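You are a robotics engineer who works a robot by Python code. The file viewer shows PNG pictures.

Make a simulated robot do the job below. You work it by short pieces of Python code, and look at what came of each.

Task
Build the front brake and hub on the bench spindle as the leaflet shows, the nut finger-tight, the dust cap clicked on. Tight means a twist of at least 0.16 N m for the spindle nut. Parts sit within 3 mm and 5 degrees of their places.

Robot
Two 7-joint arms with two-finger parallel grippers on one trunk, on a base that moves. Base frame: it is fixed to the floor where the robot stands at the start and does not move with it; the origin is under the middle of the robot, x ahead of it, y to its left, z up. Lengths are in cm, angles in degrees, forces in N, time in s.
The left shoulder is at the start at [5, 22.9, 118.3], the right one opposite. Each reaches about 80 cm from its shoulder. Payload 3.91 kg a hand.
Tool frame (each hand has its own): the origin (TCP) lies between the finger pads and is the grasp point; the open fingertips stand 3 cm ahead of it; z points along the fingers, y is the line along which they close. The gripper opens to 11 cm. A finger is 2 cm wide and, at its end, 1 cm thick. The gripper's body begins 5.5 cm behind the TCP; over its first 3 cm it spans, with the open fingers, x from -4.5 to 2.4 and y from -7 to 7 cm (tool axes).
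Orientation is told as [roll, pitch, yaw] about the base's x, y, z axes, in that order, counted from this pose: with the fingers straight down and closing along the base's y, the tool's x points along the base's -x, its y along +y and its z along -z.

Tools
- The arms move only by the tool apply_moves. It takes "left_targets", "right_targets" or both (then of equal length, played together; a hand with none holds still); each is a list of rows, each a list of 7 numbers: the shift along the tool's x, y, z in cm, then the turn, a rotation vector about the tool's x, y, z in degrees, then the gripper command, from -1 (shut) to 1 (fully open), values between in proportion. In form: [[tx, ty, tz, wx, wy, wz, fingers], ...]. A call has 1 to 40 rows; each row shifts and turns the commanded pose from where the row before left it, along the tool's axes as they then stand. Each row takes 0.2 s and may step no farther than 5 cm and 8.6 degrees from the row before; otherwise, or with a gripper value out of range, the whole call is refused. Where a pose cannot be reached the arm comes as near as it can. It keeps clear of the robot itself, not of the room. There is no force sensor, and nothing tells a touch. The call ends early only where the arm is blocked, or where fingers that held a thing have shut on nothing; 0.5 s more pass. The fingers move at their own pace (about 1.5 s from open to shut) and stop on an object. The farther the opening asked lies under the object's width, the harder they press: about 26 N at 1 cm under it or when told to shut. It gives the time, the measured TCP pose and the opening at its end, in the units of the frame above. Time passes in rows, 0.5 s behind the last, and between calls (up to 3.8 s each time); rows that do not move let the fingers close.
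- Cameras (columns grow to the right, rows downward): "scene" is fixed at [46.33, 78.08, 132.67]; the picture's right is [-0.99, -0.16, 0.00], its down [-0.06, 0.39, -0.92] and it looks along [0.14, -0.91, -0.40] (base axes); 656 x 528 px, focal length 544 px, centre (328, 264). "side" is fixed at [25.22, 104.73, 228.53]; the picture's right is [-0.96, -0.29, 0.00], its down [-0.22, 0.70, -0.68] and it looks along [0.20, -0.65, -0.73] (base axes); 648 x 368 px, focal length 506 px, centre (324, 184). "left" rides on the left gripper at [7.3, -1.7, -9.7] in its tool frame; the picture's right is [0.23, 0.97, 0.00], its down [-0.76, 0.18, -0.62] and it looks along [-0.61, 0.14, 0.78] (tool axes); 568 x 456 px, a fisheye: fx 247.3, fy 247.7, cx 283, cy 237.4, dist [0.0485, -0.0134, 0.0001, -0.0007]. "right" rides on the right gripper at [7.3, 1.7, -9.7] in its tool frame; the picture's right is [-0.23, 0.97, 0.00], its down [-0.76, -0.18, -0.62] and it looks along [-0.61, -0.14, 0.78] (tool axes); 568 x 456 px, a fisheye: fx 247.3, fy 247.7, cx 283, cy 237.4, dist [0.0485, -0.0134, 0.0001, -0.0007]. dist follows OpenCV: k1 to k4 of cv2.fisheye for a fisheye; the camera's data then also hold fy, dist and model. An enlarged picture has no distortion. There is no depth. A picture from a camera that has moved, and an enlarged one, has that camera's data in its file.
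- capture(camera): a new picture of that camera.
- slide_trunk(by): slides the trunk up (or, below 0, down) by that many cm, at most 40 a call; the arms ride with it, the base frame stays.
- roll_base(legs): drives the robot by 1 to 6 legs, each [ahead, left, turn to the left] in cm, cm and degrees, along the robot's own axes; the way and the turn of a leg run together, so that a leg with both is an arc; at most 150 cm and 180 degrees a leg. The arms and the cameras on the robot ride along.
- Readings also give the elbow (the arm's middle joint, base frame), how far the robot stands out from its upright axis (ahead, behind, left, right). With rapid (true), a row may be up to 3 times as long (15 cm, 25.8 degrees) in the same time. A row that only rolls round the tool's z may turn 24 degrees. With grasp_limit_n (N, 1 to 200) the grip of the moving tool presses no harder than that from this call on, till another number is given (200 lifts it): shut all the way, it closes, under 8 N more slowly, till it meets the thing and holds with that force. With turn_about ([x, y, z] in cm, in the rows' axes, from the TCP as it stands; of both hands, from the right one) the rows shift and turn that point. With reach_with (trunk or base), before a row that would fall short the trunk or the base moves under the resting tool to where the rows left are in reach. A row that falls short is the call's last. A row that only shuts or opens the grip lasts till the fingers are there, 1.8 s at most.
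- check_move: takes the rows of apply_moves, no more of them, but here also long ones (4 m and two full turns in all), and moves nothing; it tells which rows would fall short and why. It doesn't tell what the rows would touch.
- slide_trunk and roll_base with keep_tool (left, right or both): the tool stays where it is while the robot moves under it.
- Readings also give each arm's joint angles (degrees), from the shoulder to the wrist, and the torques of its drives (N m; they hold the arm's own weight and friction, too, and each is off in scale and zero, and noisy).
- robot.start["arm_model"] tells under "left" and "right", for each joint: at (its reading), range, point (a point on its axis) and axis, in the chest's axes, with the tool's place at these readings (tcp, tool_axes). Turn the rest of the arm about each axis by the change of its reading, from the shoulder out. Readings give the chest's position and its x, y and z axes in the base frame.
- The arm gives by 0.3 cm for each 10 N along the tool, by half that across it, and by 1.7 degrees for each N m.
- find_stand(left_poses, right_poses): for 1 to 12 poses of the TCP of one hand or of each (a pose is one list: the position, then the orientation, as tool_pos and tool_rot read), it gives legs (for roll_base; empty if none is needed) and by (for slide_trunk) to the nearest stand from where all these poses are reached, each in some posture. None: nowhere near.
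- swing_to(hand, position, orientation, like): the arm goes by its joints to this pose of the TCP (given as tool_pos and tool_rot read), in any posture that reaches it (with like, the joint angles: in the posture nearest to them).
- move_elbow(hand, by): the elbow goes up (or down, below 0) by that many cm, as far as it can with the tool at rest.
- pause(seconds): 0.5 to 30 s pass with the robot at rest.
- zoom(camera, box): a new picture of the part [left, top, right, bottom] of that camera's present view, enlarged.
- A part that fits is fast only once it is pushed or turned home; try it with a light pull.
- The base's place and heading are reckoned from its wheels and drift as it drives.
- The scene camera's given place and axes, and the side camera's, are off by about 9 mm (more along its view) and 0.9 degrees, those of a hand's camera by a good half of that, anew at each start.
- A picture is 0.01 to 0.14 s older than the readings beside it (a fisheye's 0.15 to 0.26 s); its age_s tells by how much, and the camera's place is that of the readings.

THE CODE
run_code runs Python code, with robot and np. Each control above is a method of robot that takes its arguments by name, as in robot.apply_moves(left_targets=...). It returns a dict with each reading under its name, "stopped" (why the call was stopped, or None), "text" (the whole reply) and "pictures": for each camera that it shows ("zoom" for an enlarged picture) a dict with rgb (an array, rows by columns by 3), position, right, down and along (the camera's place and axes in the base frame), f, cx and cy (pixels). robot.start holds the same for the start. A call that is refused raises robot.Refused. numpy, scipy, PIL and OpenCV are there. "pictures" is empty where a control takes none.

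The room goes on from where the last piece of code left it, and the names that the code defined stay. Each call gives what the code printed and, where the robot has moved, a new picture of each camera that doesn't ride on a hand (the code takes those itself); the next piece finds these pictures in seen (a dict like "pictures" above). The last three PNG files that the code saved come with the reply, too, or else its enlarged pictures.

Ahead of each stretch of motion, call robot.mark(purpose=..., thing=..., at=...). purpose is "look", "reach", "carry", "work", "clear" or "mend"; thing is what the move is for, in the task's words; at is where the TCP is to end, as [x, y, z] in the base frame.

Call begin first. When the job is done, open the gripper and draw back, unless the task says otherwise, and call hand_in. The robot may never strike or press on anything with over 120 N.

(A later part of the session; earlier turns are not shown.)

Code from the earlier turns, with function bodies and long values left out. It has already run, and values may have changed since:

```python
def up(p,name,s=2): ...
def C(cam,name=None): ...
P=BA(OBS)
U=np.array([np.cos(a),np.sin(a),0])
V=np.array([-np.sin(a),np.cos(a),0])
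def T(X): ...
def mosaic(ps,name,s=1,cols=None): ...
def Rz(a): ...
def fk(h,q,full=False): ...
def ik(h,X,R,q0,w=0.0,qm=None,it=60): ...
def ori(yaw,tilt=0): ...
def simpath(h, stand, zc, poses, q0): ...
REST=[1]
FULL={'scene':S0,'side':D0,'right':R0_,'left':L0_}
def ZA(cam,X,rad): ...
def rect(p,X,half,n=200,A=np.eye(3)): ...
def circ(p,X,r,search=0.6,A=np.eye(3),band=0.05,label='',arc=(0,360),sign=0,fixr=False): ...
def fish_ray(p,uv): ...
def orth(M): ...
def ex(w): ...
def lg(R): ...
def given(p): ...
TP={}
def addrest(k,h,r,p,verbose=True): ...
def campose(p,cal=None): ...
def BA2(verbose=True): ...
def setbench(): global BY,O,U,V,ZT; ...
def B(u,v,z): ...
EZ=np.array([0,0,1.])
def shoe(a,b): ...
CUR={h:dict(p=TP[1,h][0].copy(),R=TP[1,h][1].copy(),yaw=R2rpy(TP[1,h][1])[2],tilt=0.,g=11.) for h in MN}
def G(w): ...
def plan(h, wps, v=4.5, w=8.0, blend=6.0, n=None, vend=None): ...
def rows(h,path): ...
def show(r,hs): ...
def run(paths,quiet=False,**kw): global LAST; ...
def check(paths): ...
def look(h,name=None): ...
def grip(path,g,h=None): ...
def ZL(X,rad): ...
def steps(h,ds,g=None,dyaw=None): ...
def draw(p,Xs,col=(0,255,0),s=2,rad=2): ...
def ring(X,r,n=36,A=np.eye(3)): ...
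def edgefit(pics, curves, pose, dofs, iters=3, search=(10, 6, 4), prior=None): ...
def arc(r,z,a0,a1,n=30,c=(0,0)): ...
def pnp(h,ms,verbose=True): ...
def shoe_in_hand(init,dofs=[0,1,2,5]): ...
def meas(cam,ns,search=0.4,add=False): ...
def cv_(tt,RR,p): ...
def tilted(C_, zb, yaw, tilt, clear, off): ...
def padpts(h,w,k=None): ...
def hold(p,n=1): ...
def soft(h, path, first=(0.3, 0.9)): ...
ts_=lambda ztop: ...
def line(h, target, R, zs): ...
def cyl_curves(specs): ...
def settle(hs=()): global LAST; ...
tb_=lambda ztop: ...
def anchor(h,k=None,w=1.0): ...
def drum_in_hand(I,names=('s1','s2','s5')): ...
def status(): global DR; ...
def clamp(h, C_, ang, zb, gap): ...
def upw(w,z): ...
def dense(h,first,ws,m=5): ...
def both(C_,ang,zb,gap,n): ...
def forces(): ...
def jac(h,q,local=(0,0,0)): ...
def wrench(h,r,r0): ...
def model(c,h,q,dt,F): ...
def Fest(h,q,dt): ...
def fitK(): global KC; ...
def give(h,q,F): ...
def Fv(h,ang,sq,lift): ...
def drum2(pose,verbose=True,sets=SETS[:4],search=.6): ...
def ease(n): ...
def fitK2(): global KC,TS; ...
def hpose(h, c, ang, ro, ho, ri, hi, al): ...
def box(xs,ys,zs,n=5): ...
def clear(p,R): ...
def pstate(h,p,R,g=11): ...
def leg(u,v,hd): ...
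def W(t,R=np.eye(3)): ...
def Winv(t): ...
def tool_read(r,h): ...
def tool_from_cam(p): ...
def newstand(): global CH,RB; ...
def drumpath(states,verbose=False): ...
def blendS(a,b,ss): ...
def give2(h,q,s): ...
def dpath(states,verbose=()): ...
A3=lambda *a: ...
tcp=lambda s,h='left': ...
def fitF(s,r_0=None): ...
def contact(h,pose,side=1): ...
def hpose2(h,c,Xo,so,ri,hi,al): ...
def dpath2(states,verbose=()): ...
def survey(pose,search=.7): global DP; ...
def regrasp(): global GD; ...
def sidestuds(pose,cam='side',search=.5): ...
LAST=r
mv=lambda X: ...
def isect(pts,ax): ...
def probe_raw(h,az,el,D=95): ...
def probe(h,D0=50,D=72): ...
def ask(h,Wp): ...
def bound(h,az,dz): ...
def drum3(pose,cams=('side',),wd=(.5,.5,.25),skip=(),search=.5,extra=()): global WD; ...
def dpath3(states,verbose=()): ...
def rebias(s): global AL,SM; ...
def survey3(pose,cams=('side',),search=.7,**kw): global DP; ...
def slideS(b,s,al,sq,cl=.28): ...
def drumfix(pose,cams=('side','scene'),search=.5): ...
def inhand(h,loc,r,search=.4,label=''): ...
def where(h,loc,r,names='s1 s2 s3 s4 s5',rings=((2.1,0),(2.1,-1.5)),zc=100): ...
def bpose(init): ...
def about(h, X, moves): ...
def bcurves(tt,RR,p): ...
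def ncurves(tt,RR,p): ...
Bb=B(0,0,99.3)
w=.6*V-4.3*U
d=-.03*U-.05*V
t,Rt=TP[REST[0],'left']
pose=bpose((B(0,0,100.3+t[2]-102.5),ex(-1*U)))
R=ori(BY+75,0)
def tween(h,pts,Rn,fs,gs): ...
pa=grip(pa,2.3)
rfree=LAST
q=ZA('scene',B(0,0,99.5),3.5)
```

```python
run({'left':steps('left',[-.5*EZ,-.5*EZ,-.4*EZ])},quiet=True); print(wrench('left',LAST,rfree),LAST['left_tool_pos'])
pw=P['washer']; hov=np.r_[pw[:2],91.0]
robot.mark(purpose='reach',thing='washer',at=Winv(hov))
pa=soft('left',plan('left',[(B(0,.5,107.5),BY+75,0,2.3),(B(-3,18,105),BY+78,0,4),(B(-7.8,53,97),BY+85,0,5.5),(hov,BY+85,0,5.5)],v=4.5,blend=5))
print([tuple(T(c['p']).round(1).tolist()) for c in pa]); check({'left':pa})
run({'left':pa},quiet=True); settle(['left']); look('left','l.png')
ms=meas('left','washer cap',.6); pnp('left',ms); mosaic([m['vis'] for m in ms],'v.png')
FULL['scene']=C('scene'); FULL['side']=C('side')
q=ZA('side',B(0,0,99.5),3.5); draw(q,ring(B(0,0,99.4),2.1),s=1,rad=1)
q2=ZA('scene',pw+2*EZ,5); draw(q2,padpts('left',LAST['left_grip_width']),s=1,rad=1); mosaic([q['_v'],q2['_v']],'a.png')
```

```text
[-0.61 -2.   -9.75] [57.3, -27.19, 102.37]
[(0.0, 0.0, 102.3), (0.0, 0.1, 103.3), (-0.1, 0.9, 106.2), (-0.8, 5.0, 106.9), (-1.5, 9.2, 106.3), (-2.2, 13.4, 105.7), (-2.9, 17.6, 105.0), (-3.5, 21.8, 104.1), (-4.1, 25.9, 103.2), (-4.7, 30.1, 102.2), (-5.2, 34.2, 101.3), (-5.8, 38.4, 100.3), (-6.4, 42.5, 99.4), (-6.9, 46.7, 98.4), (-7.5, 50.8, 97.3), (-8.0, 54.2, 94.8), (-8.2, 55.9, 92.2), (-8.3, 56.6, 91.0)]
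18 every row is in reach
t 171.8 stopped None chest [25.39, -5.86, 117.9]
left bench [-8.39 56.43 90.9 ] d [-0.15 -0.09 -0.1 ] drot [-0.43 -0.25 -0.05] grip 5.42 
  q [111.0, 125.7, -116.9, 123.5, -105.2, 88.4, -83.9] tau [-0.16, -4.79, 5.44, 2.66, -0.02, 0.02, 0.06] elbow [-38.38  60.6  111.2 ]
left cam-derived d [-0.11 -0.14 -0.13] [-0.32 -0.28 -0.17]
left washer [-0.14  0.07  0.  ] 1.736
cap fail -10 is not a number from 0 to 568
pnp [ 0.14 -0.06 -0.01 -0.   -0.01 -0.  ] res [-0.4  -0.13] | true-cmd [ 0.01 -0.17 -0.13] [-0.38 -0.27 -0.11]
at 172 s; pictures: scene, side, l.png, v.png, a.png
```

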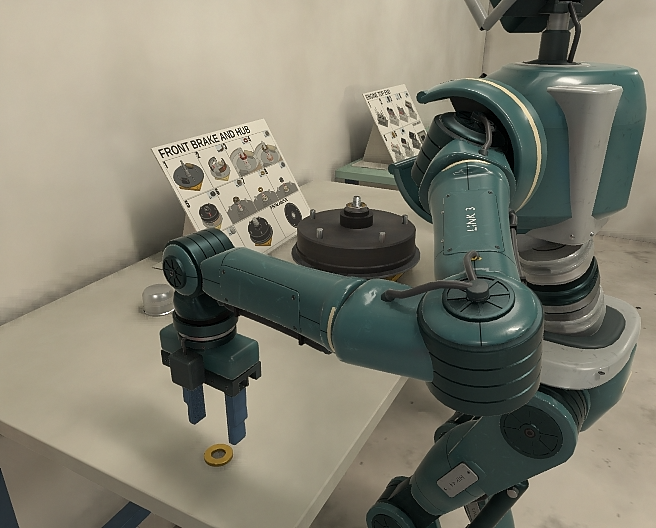

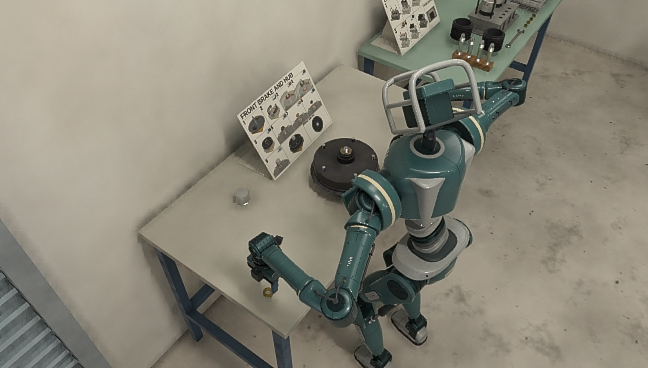

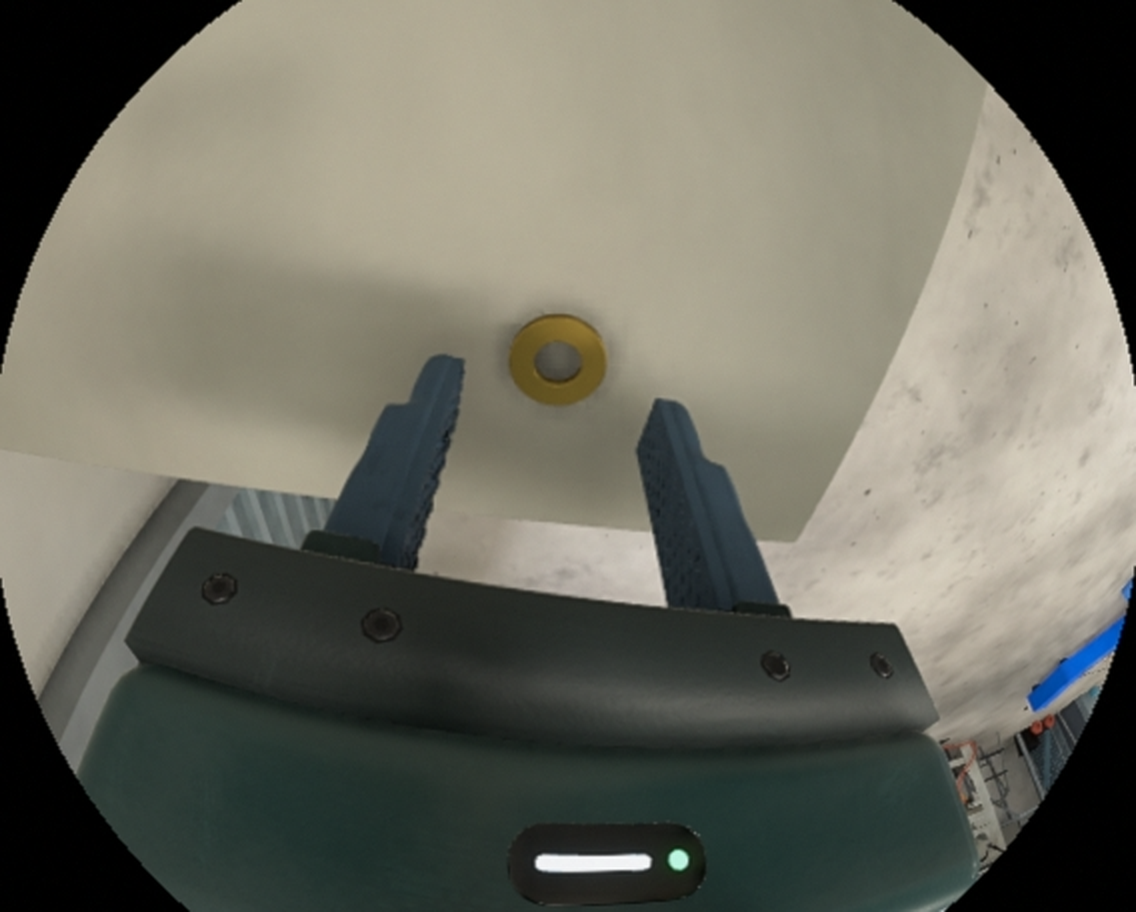

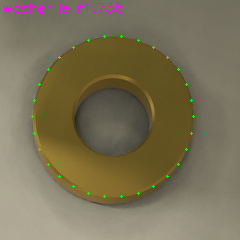

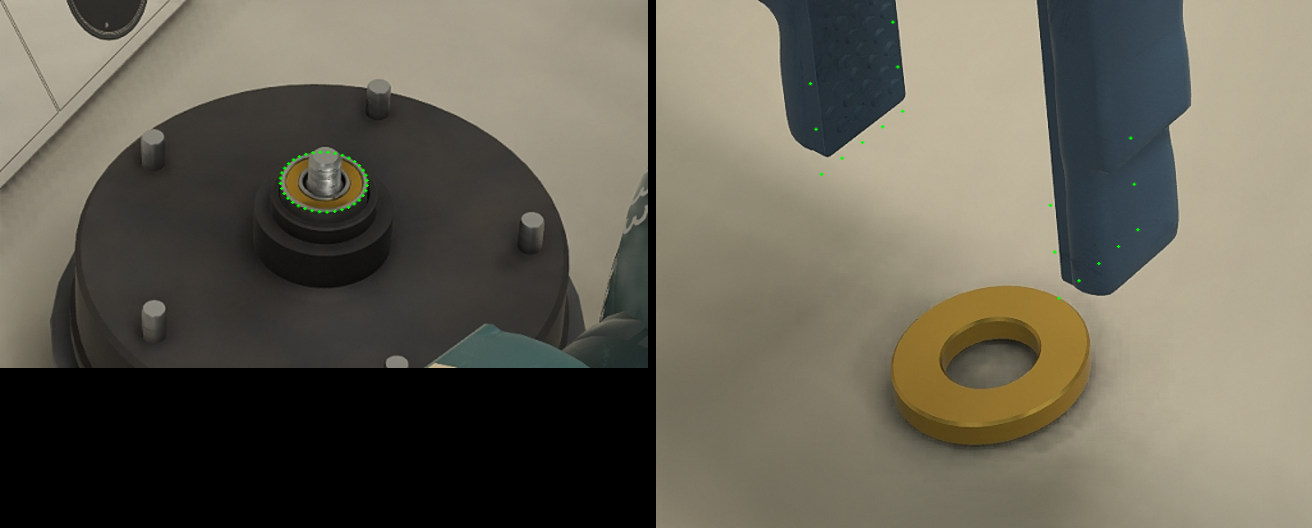

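```python
anchor('left',w=.8); rfree=LAST
look('right'); pnp('right',meas('right','nut',.5)); anchor('right',w=.6)
RL=ori(BY+85,0); RR=ori(-100.3,0); CUR['right']['yaw']=-100.3
tgL=np.r_[P['washer'][:2],ZT+3.08]; tgR=np.r_[P['nut'][:2],ZT+3.3]
robot.mark(purpose='reach',thing='washer (left hand), spindle nut (right hand)',at=Winv(tgL))
pL=line('left',tgL,RL,[3.2,2.0,.9,.25,0]); pR=line('right',tgR,RR,[5.8,3.4,1.3,.3,0])
for c,g in zip(pL,[5.5,5.1,4.7,4.7,4.7]): c['g']=g
for c,g in zip(pR,[5.6,5,4.5,4.1,4.1]): c['g']=g
run({'left':pL,'right':pR},quiet=True); settle(['left','right']); look('left'); look('right')
for h,n in (('left','washer'),('right','nut')):
    pnp(h,meas(h,n,.5)); t,Rt=TP[REST[0],h]; print(n,'in tool',Rt.T@(P[n]-t),'force',wrench(h,LAST,rfree))
FULL['scene']=C('scene')
q2=ZA('scene',P['washer'],4); draw(q2,padpts('left',LAST['left_grip_width']),s=1,rad=1); draw(q2,ring(P['washer'],1.74),(255,0,0),s=1,rad=1)
mosaic([q2['_v'],ZA('left',P['washer'],3.5),ZA('right',P['nut'],3.5)],'a.png')
```

```text
right cam-derived d [-0.02  0.   -0.11] [ 0.03 -0.   -0.08]
right nut [-0.01  0.06  0.  ] 0.833
pnp [ 0.01 -0.05  0.01 -0.01 -0.   -0.  ] res [0.09 0.11] | true-cmd [-0.06 -0.04 -0.02] [-0.02 -0.03 -0.06]
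t 173.6 stopped None chest [25.39, -5.86, 117.9]
left bench [-8.28 56.77 87.36] d [0.06 0.2  0.14] drot [ 0.06 -0.35 -0.15] grip 4.7 
  q [111.0, 124.6, -124.1, 120.8, -108.9, 82.1, -83.8] tau [-0.36, -4.48, 5.38, 2.91, -0.01, -0.02, 0.02] elbow [-38.    60.49 110.87]
right bench [-15.02 -31.01  87.41] d [-0.09  0.12 -0.03] drot [ 0.08 -0.12 -0.19] grip 4.11 
  q [71.5, 89.8, -96.9, 128.8, -106.7, 70.5, -66.4] tau [4.46, 4.53, 5.49, 2.64, -0.04, -0.16, -0.02] elbow [-40.16 -43.78 117.14]
left cam-derived d [0.19 0.06 0.14] [-0.01 -0.21 -0.11]
right cam-derived d [ 0.    0.15 -0.03] [ 0.03  0.07 -0.2 ]
left washer [-0.01  0.14  0.  ] 1.739
pnp [ 0.02 -0.1  -0.05 -0.   -0.    0.  ] res [-0.11 -0.34] | true-cmd [0.14 0.03 0.09] [ 0.02 -0.28 -0.13]
washer in tool [0.09 0.13 2.7 ] force [-0.26 -0.06 -0.08]
right nut [-0.02  0.04  0.  ] 0.829
pnp [ 0.03 -0.03  0.01 -0.   -0.    0.  ] res [0.09 0.05] | true-cmd [-0.02  0.1  -0.02] [ 0.05 -0.02 -0.19]
nut in tool [-0.1   0.03  2.13] force [-2.48 -0.09  4.05]
at 174 s; pictures: scene, side, a.png
```

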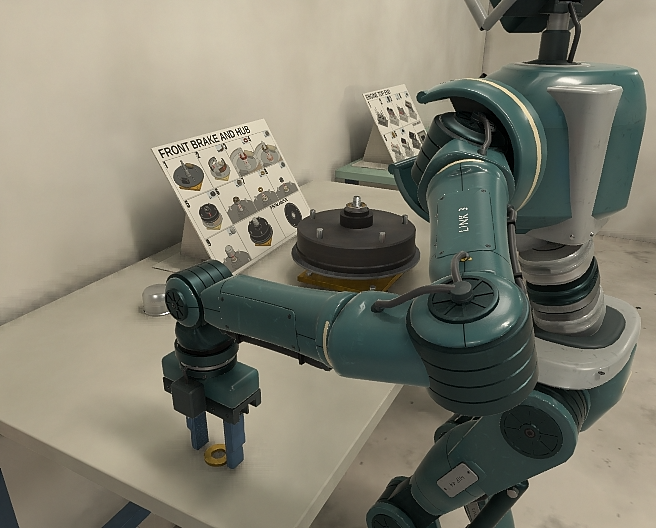

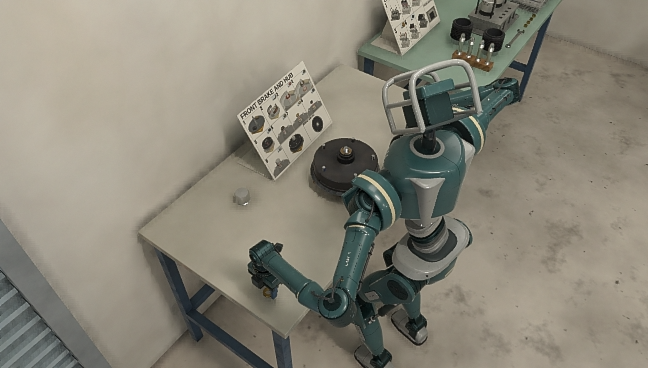

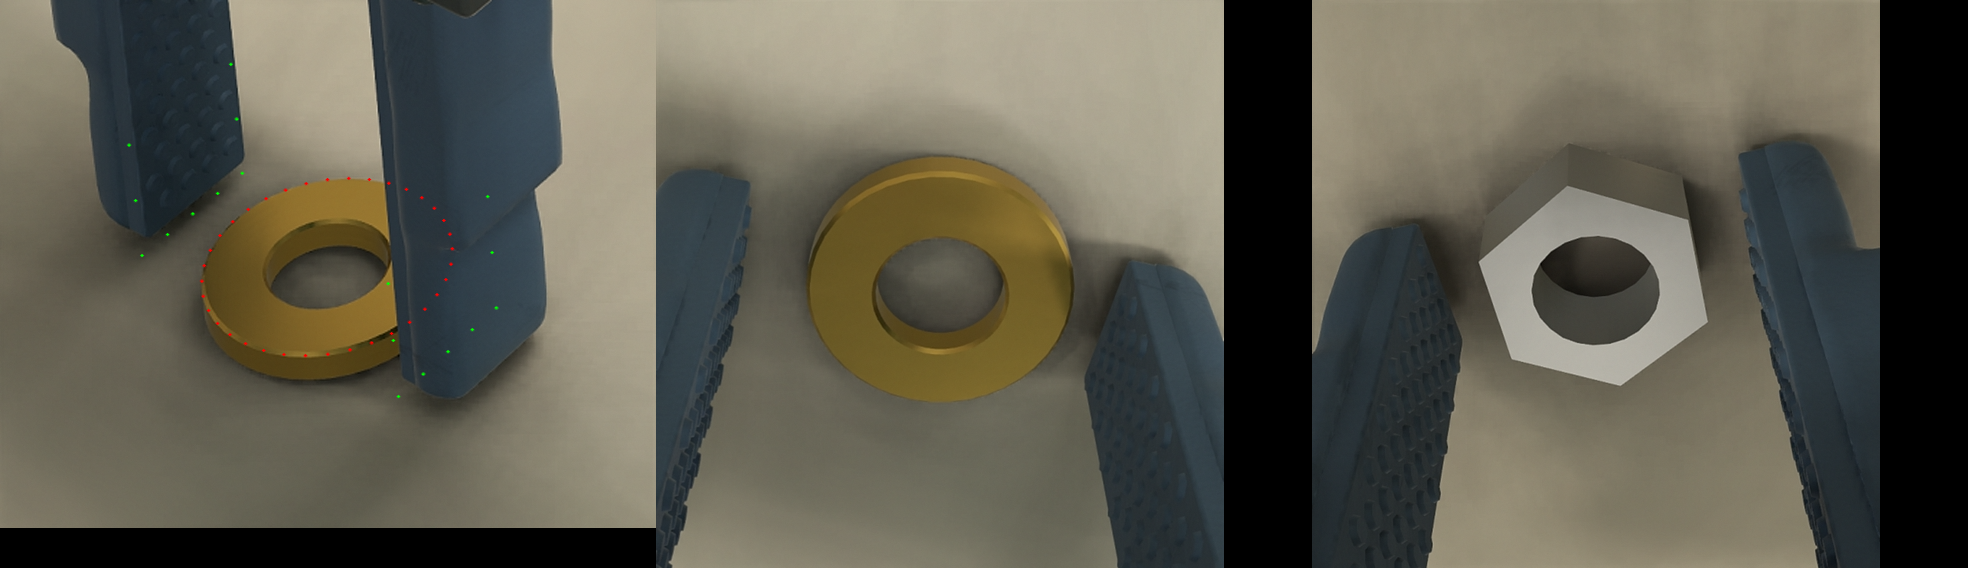

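```python
pL=grip(steps('left',[-.24*EZ-.1*U-.05*V]),2.2); pR=grip(steps('right',[-.04*EZ]),1.4)
run({'left':pL,'right':pR}); look('left'); look('right')
LOC={}
for h,n in (('left','washer'),('right','nut')):
    pnp(h,meas(h,n,.5)); t,Rt=TP[REST[0],h]; LOC[n]=Rt.T@(P[n]-t); print(n,'in tool',LOC[n],'force',wrench(h,LAST,rfree))
FULL['scene']=C('scene')
q2=ZA('scene',P['washer'],4); draw(q2,padpts('left',LAST['left_grip_width']),s=1,rad=1); draw(q2,ring(P['washer'],1.74),(255,0,0),s=1,rad=1)
mosaic([q2['_v'],ZA('left',P['washer'],3.5),ZA('right',P['nut'],3.5)],'a.png')
```

```text
t 174.5 stopped None chest [25.39, -5.86, 117.9]
left bench [-8.48 56.51 87.03] d [-0.1   0.04  0.05] drot [ 0.05 -0.13  0.25] grip 3.31 
  q [110.9, 124.8, -124.6, 120.9, -109.3, 81.6, -83.2] tau [-0.19, -5.19, 5.42, 2.84, -0.01, -0.1, 0.05] elbow [-38.    60.66 111.19]
right bench [-15.02 -31.01  87.42] d [-0.09  0.12  0.02] drot [ 0.08 -0.12 -0.19] grip 2.63 
  q [71.5, 89.8, -96.9, 128.8, -106.7, 70.5, -66.4] tau [3.95, 3.76, 5.39, 2.48, -0.06, -0.16, 0.01] elbow [-40.16 -43.78 117.14]
left cam-derived d [-0.02  0.2   0.1 ] [ 0.12 -0.08  0.35]
right cam-derived d [0.   0.15 0.02] [ 0.    0.07 -0.22]
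left washer [-0.12  0.13  0.  ] 1.73
pnp [ 0.12 -0.1  -0.04 -0.   -0.   -0.  ] res [-0.39 -0.27] | true-cmd [0.06 0.02 0.03] [ 0.08 -0.11  0.3 ]
washer in tool [-0.01 -0.04  2.41] force [ 0.44 -0.47 -0.38]
right nut [-0.03  0.05  0.  ] 0.827
pnp [ 0.04 -0.04  0.01 -0.   -0.    0.  ] res [0.12 0.06] | true-cmd [-0.01  0.09  0.03] [ 0.04 -0.02 -0.2 ]
nut in tool [-0.09  0.02  2.14] force [-1.64  0.11  2.06]
at 175 s; pictures: scene, side, a.png
```

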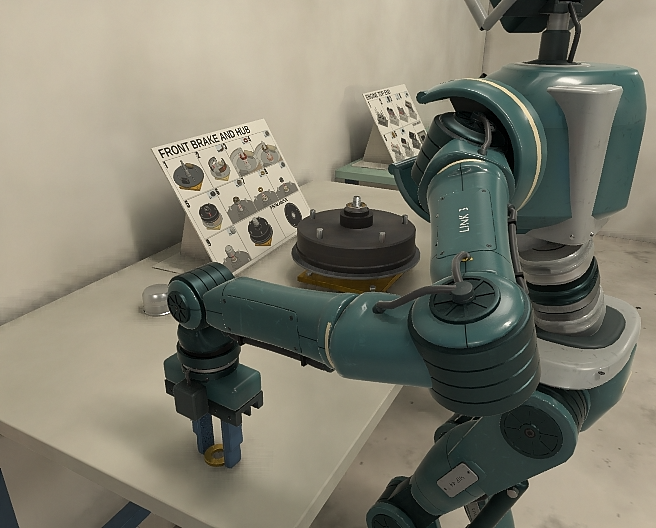

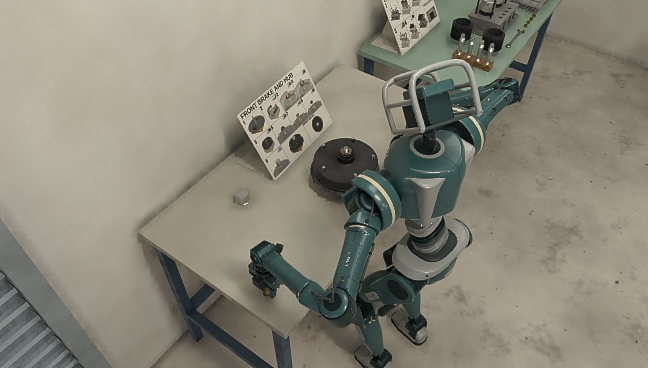

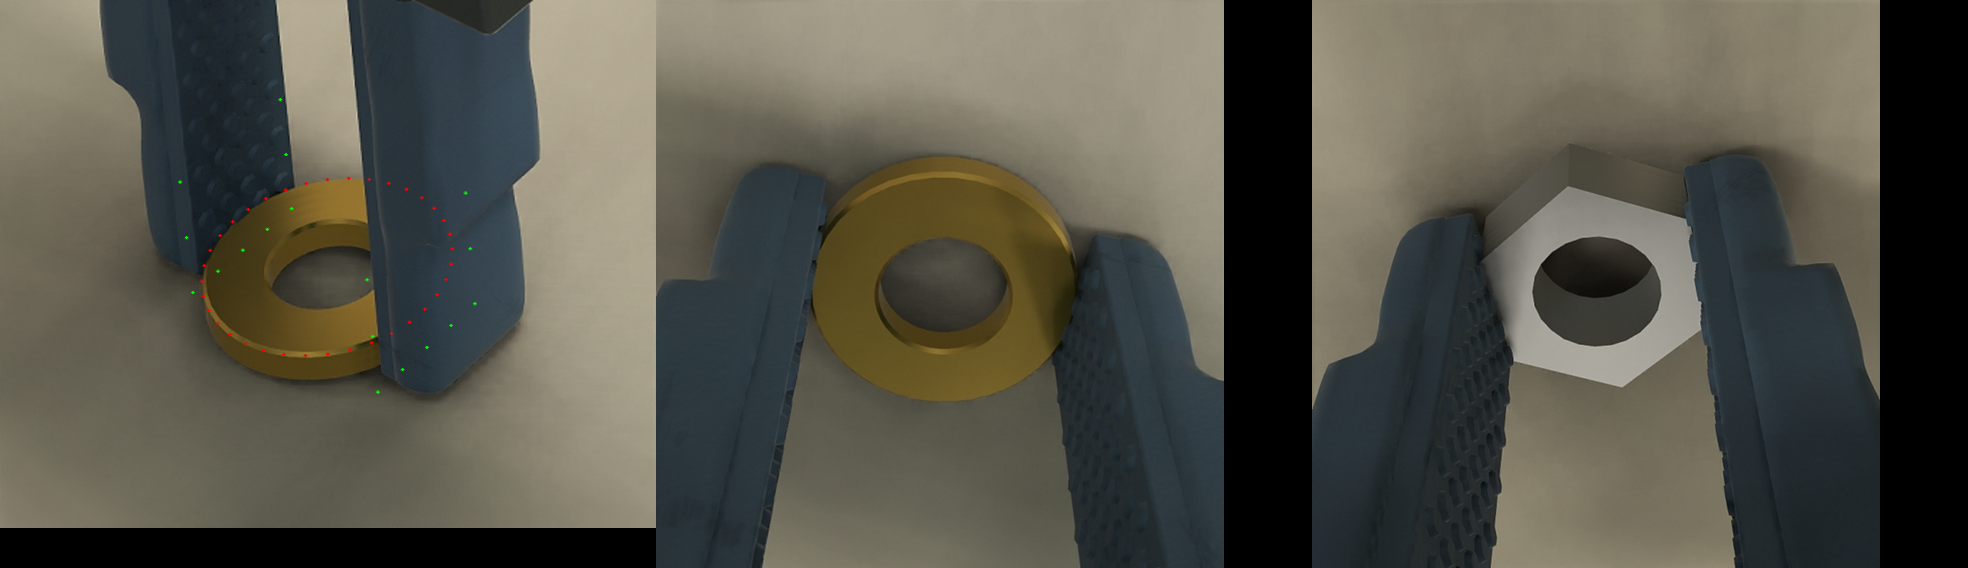

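```python
WT=LOC['washer']; c=CUR['left']; R=ori(BY+75,0); hov=B(0,0,102.6)-R@WT
robot.mark(purpose='carry',thing='washer',at=Winv(hov))
pa=soft('left',plan('left',[(B(-8,54.5,95),BY+85,0),(B(-2.6,16,105.5),BY+78,0),(B(-.3,2,107.3),BY+75,0),(hov,BY+75,0)],v=4.3,blend=5))
run({'left':pa},quiet=True); settle(['left']); look('left','l.png'); rfree=LAST
m=where('left',WT,1.69,rings=((1.74,-.04),(1.74,-.44)),zc=101)
def wcurves(tt,RR,p):
    if p['cam']=='left': return cyl_curves([(1.68,0,(-60,60)),(1.70,0,(130,230)),(.92,0,(-170,170))])(tt,RR,p)
    return cyl_curves([(1.735,-.44,(-70,30)),(1.69,0,(-175,-110))])(tt,RR,p)
def wpose(init):
    qs=[ZA('scene',init[0],3),ZA('side',init[0],3),ZA('left',init[0],3)]
    ps=edgefit(qs,wcurves,init,[0,1,2,3,4],search=(9,5,3))
    print(T(ps[0]),Rz(-BY)@lg(ps[1]),'force',Rz(-BY)@wrench('left',LAST,rfree))
    mosaic([qs[0]['_v'],qs[2]['_v']],'b.png'); return ps
pose=wpose((m['X'],np.eye(3)))
```

```text
t 179.1 stopped None chest [25.35, -5.85, 117.71]
left bench [ -0.05   0.14 104.67] d [ 0.04  0.13 -0.34] drot [ 0.17 -0.11  0.25] grip 3.31 
  q [111.7, 9.4, -102.4, 99.0, -69.8, 78.9, -9.1] tau [13.23, 1.55, 5.88, -2.7, -0.04, 0.0, 0.03] elbow [  0.87  29.73 128.49]
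left cam-derived d [ 0.02  0.26 -0.16] [0.16 0.03 0.24]
left s1 [-0.05 -0.05  0.  ] 0.535
left s2 [-0.11 -0.02  0.  ] 0.534
left s3 [-0.09  0.03  0.  ] 0.536
left s4 [-0.05  0.02  0.  ] 0.542
left s5 [-0.01 -0.01  0.  ] 0.537
pnp [ 0.07  0.03 -0.08  0.02 -0.01 -0.03] res [ 0.45  0.12 -0.32  0.05 -0.06 -0.1  -0.12  0.43 -0.07 -0.41] | true-cmd [ 0.1   0.23 -0.33] [ 0.18 -0.05  0.22]
part [  0.02   0.32 102.27] r 1.703 in tool [-0.07 -0.02  2.41]
edgefit [-0.01  0.03 -0.06 -0.28 -1.5   0.  ] n 145 med 0.86
[ -0.     0.35 102.21] [ 0.2  -1.51  0.  ] force [0. 0. 0.]
at 179 s; pictures: scene, side, l.png, a.png, b.png
```

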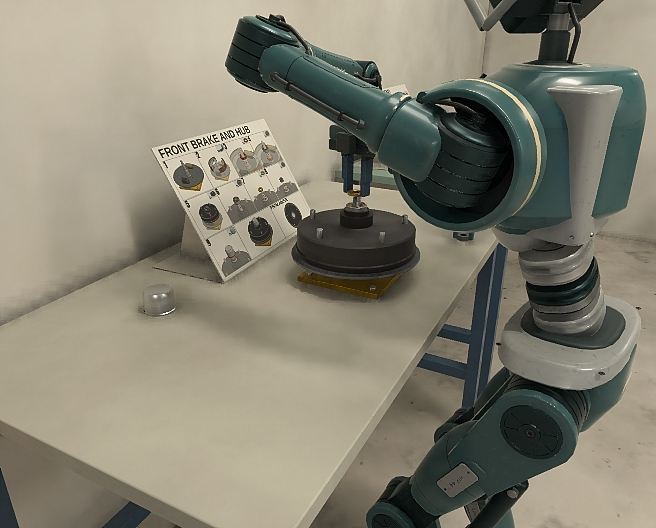

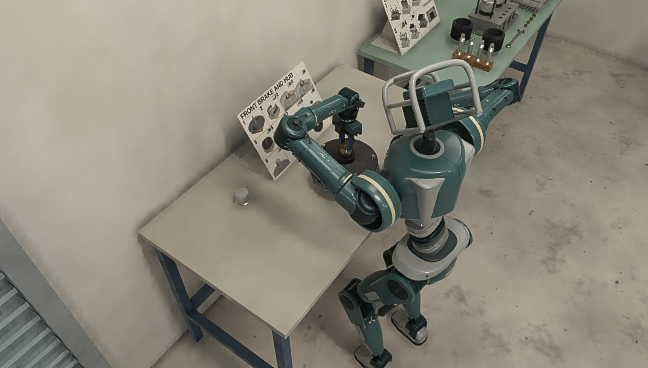

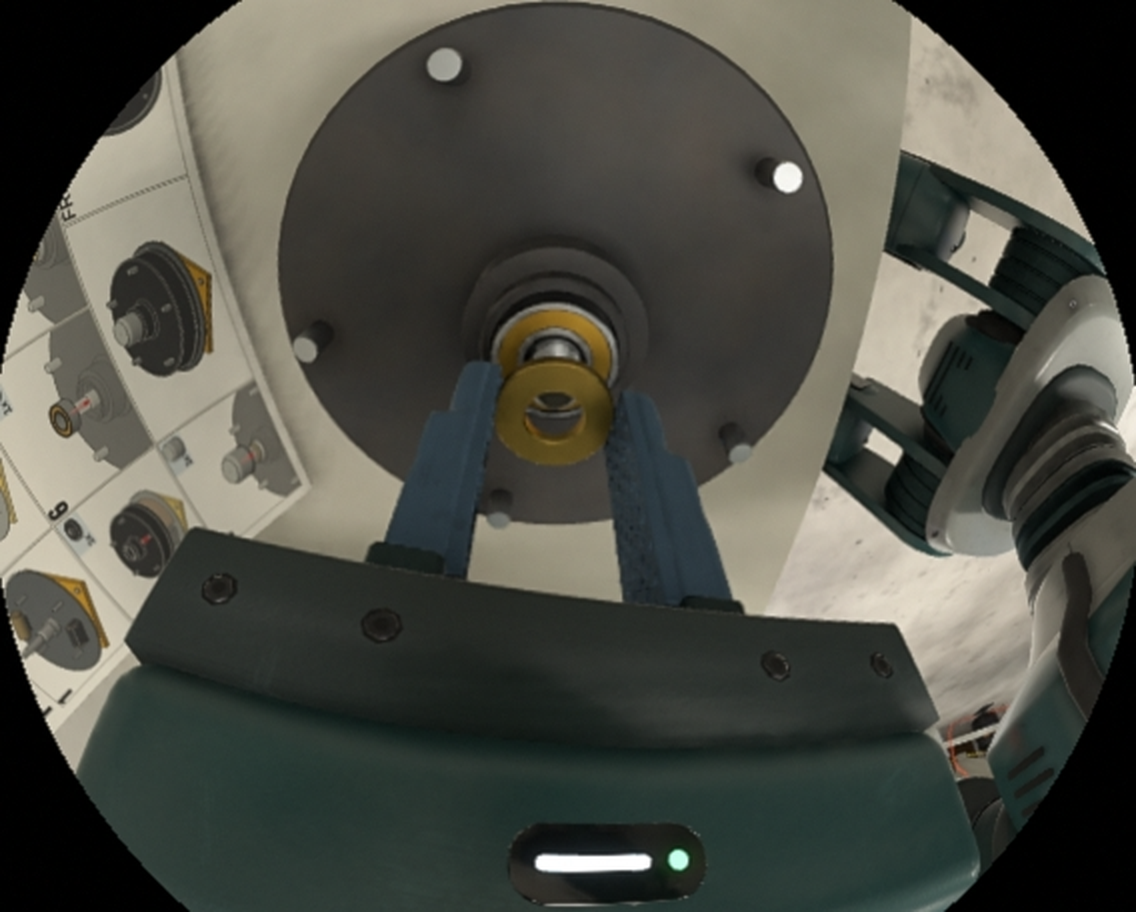

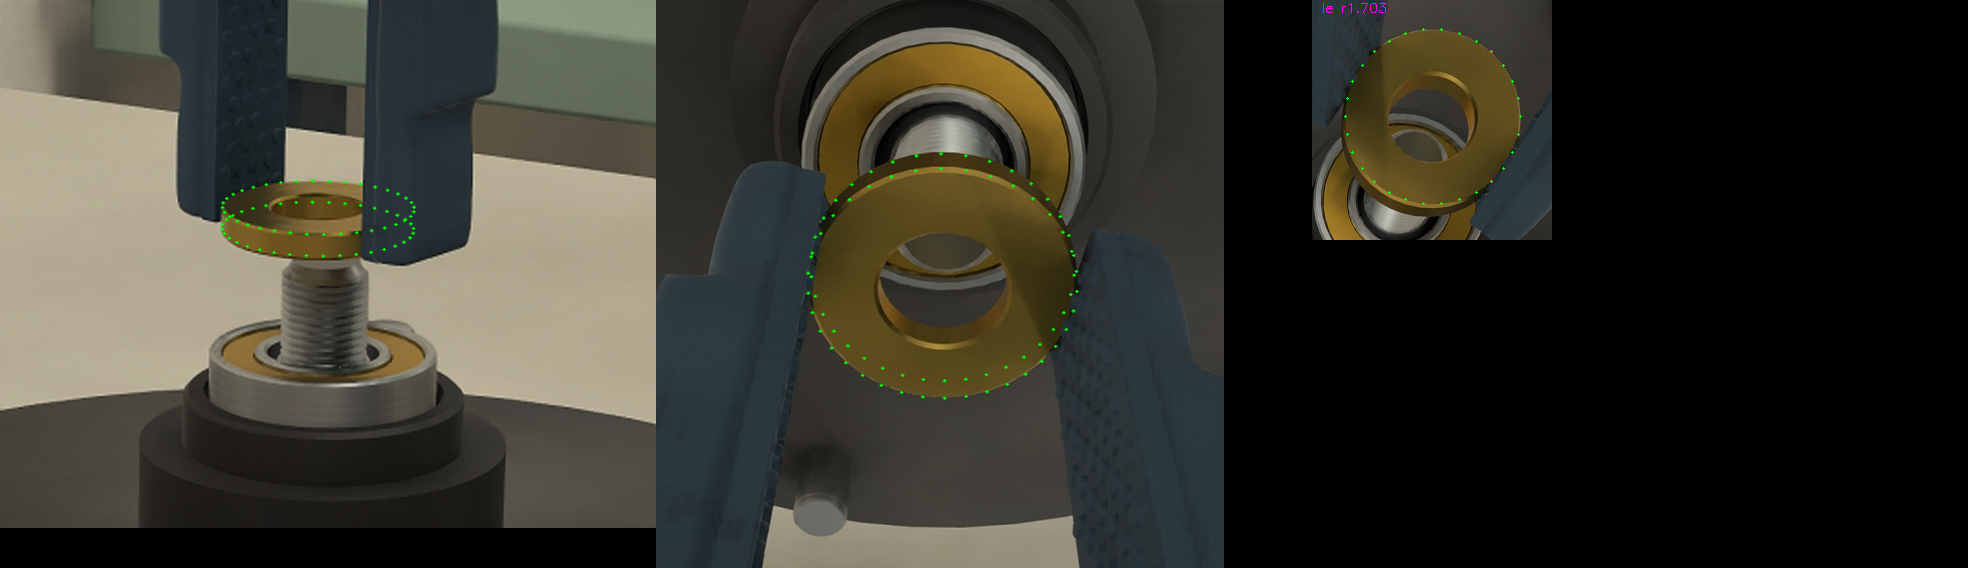

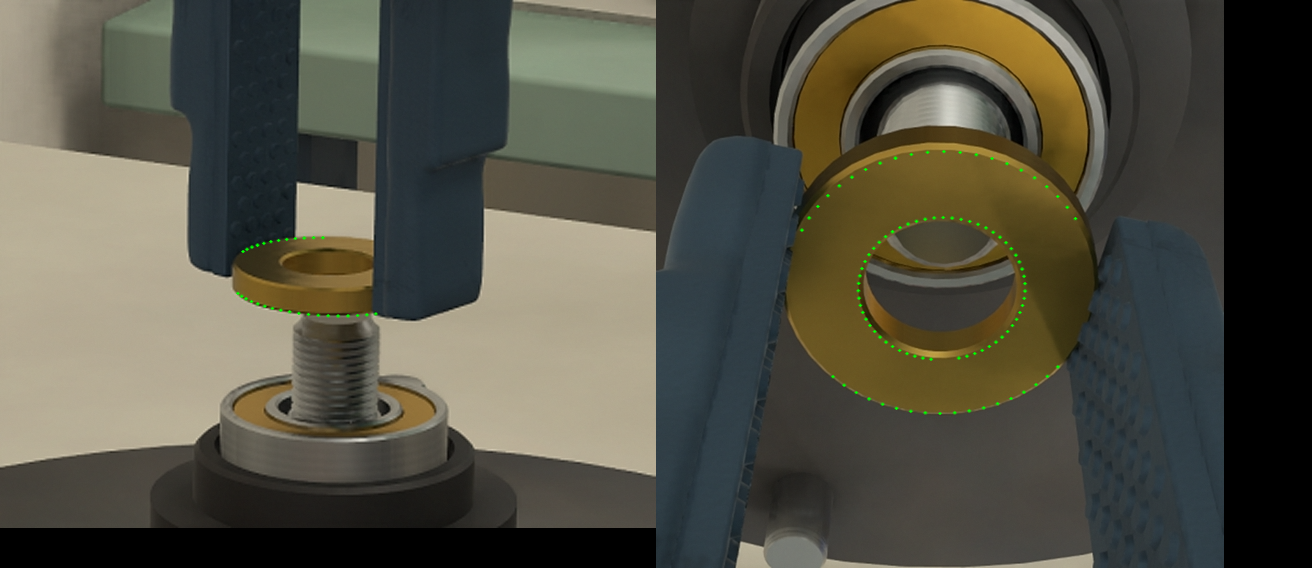

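```python
robot.mark(purpose='carry',thing='washer',at=Winv(B(0,0,102.3)))
run({'left':steps('left',[-.22*V-.2*EZ,-.1*V-.25*EZ,-.2*EZ])},quiet=True); settle(['left']); look('left')
pnp('left',meas('left','s1 s2 s3 s4 s5 top',.4)); t,Rt=TP[REST[0],'left']; WT=np.array([-.09,-.01,2.47])
FULL['scene']=C('scene'); FULL['side']=C('side'); pose=wpose((t+Rt@WT,np.eye(3)))
```

```text
t 180.6 stopped None chest [25.35, -5.85, 117.71]
left bench [ -0.17   0.01 103.9 ] d [-0.02  0.35 -0.46] drot [ 0.22 -0.03  0.25] grip 3.31 
  q [111.0, 8.6, -102.8, 98.4, -70.4, 78.3, -9.0] tau [13.61, 2.73, 5.97, -2.54, -0.02, -0.02, 0.03] elbow [  0.94  29.43 128.49]
left cam-derived d [ 0.11  0.14 -0.35] [0.22 0.01 0.17]
left s1 [-0.05  0.11  0.  ] 0.531
left s2 [-0.04  0.1   0.  ] 0.53
left s3 [-0.05  0.09  0.  ] 0.532
left s4 [-0.09  0.07  0.  ] 0.548
left s5 [-0.08  0.11  0.  ] 0.531
left top [-0.08  0.16  0.  ] 0.609
pnp [ 0.06 -0.12  0.02  0.07  0.01 -0.01] res [ 0.84  0.2   0.76  0.42  0.34 -0.06  0.15  1.16 -0.12  0.51 -2.43 -2.74] | true-cmd [ 0.11  0.12 -0.39] [ 0.29 -0.    0.2 ]
edgefit [-0.03 -0.03 -0.01  1.53 -3.44  0.  ] n 135 med 0.47
[  0.03  -0.11 101.49] [ 2.54 -2.78  0.  ] force [0.34 1.02 1.37]
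at 181 s; pictures: scene, side, b.png
```

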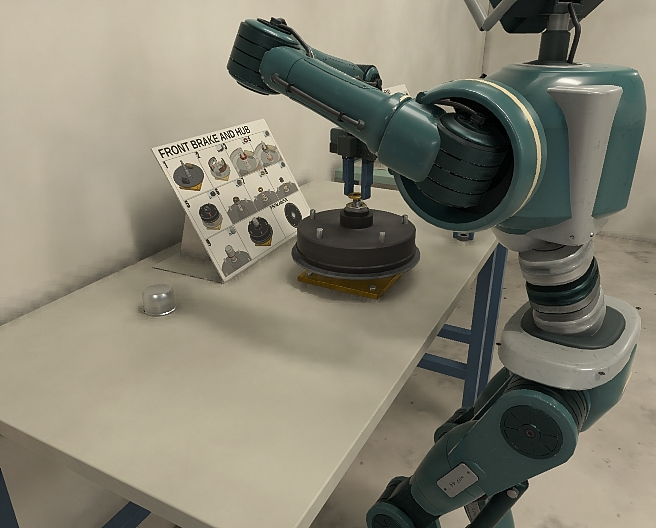

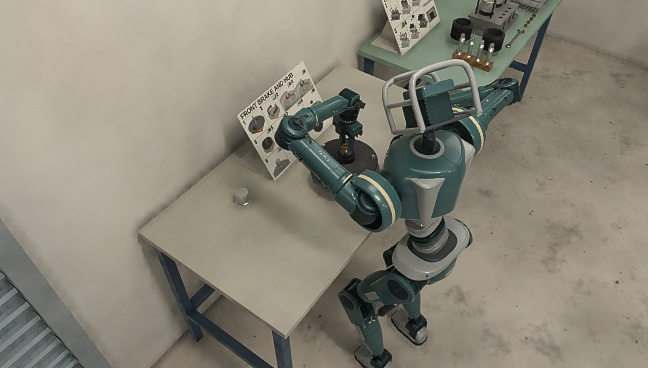

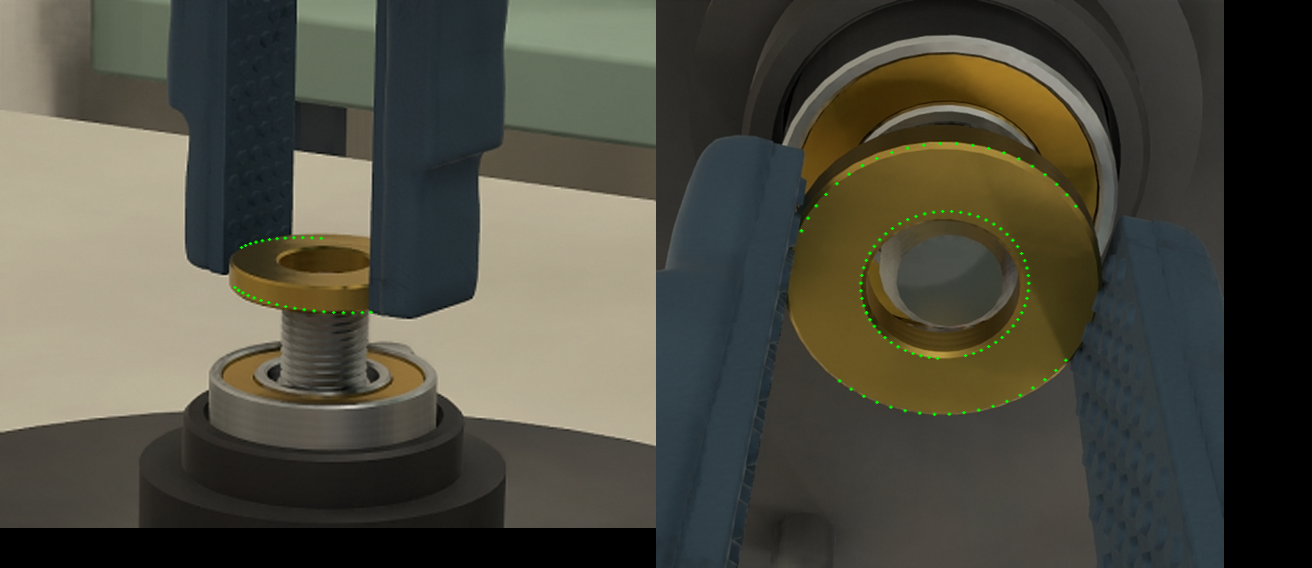

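```python
run({'left':steps('left',[-.05*U+.13*V-.1*EZ,-.3*EZ,-.45*EZ,-.45*EZ,-.32*EZ])},quiet=True); settle(['left']); look('left')
pnp('left',meas('left','s1 s2 s3 s4 s5 top',.4)); t,Rt=TP[REST[0],'left']; print(T(t+Rt@WT))
FULL['scene']=C('scene'); FULL['side']=C('side'); pose=wpose((t+Rt@WT,np.eye(3)))
```

```text
t 182.5 stopped None chest [25.35, -5.85, 117.71]
left bench [ -0.11  -0.22 102.46] d [-0.02 -0.03 -0.28] drot [ 0.17 -0.11  0.25] grip 3.31 
  q [109.8, 8.4, -103.9, 99.1, -71.9, 77.0, -8.3] tau [13.43, 2.62, 6.0, -2.35, -0.01, -0.05, 0.05] elbow [  1.17  29.4  127.93]
left cam-derived d [-0.11  0.03 -0.07] [ 0.23 -0.06  0.23]
left s1 [-0.05 -0.07  0.  ] 0.533
left s2 [-0.06 -0.08  0.  ] 0.531
left s3 [-0.07 -0.09  0.  ] 0.532
left s4 [-0.1 -0.1  0. ] 0.548
left s5 [-0.07 -0.05  0.  ] 0.533
left top [-0.09 -0.02  0.  ] 0.604
pnp [ 0.07  0.05  0.01  0.1   0.02 -0.04] res [ 0.96  0.46  0.8   0.57  0.27  0.09  0.16  1.06 -0.16  0.03 -2.17 -1.89] | true-cmd [ 0.01  0.05 -0.16] [ 0.29 -0.06  0.2 ]
[ -0.07  -0.04 100.1 ]
edgefit [-0.02  0.    0.02  0.28 -0.47  0.  ] n 142 med 0.34
[ -0.09  -0.04 100.13] [ 0.41 -0.36  0.  ] force [0.09 0.82 1.1 ]
at 182 s; pictures: scene, side, b.png
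```

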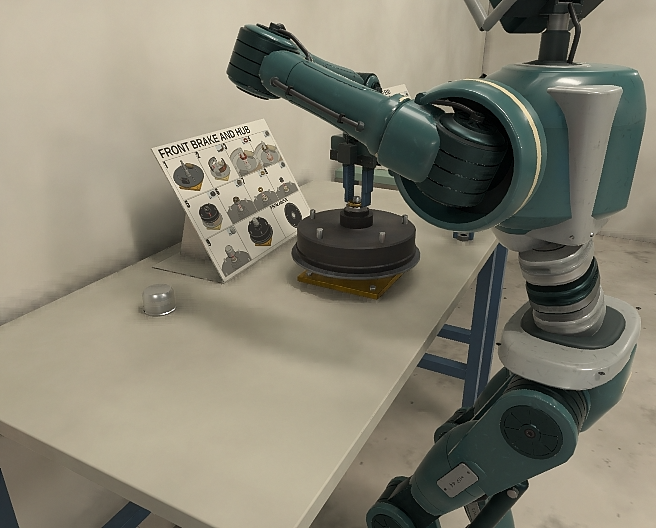

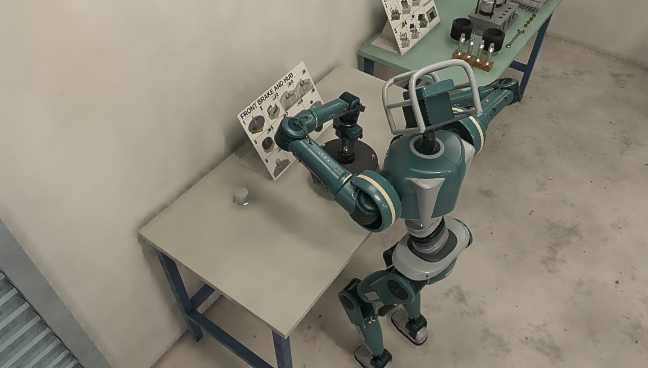

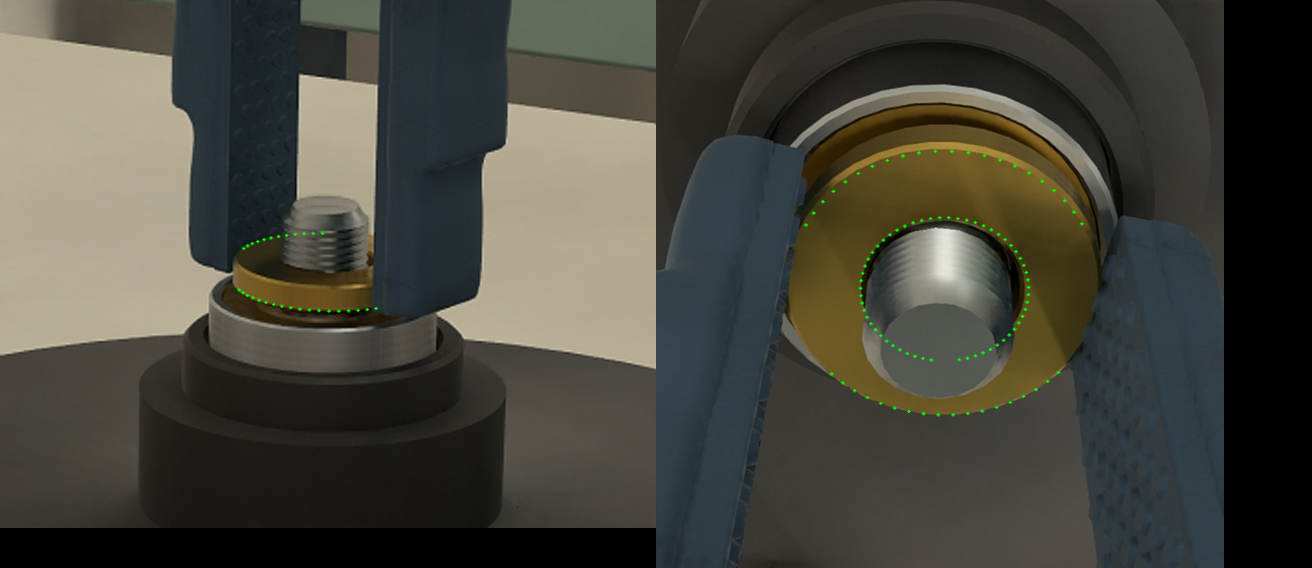

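```python
run({'left':grip(steps('left',[-.28*EZ+.06*U+.06*V,-.17*EZ]),4.6)},quiet=True)
NT=LOC['nut']; YN=52
hovC=np.r_[P['cap'][:2],94.5]; RN=ori(BY+YN,0); hovN=B(0,0,103.3)-RN@NT
pL=soft('left',plan('left',[(B(.3,.6,107.3),BY+75,0,5),(B(9,17,105),BY+78,0,7),(B(24,30.5,100),BY+80,0,8),(hovC,BY+80,0,8)],v=4.5,blend=5))
pR=soft('right',plan('right',[(B(-14.6,-30.5,96),BY-60,0),(B(-8,-18,106),BY-5,0),(B(-1,-2,108),BY+42,0),(hovN,BY+YN,0)],v=4.3,w=8.3,blend=5))
print(len(pL),len(pR),[round(float(np.linalg.norm(a['p']-b['p']))) for a,b in zip(pL+[pL[-1]]*20,pR)])
check({'left':pL,'right':pR})
robot.mark(purpose='carry',thing='spindle nut (right hand); left hand to the dust cap',at=Winv(hovN))
run({'left':pL,'right':pR},quiet=True); settle(['left','right']); look('left'); look('right','r.png'); rfree=LAST
m=where('right',NT,.825,rings=((1.35,0),(.825,0)),zc=101)
```

```text
14 20 [38, 38, 39, 42, 44, 46, 48, 50, 52, 54, 56, 58, 57, 55, 52, 49, 47, 44, 43, 42]
20 every row is in reach
t 188.4 stopped None chest [25.47, -5.88, 117.85]
left bench [25.08 31.48 94.47] d [-0.23  0.22 -0.03] drot [ 0.09 -0.05  0.15] grip 8.0 
  q [96.1, 40.8, -110.6, 66.1, -78.8, 76.9, -66.2] tau [16.04, -0.67, 5.43, -1.37, -0.03, -0.03, 0.03] elbow [ -0.22  45.75 119.69]
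right bench [ -0.1    0.07 105.42] d [-0.01  0.16 -0.02] drot [-0.06  0.08 -0.05] grip 2.63 
  q [93.7, 22.4, -82.0, 107.8, -83.6, 97.9, -156.3] tau [11.65, 1.27, 6.9, 0.76, -0.04, -0.13, 0.0] elbow [ -9.14 -27.92 120.09]
left cam-derived d [-0.2   0.26  0.08] [0.17 0.09 0.32]
right cam-derived d [0.18 0.08 0.04] [-0.05  0.14  0.04]
right s1 [-0.09  0.08  0.  ] 0.537
right s2 [-0.11  0.1   0.  ] 0.531
right s3 [-0.12  0.11  0.  ] 0.535
right s4 [-0.17  0.44  0.  ] 0.536
right s5 [-0.08  0.13  0.  ] 0.54
pnp [ 0.12 -0.11 -0.04 -0.01  0.02 -0.06] res [  1.04   0.59  -0.15  -0.44   1.22   0.4  -17.64  -1.02  -0.79   0.25] | true-cmd [ 0.2   0.01 -0.04] [-0.06  0.13 -0.06]
part [  0.19   0.07 103.26] r 0.829 in tool [-0.09  0.02  2.14]
at 188 s; pictures: scene, side, r.png, a.png
```

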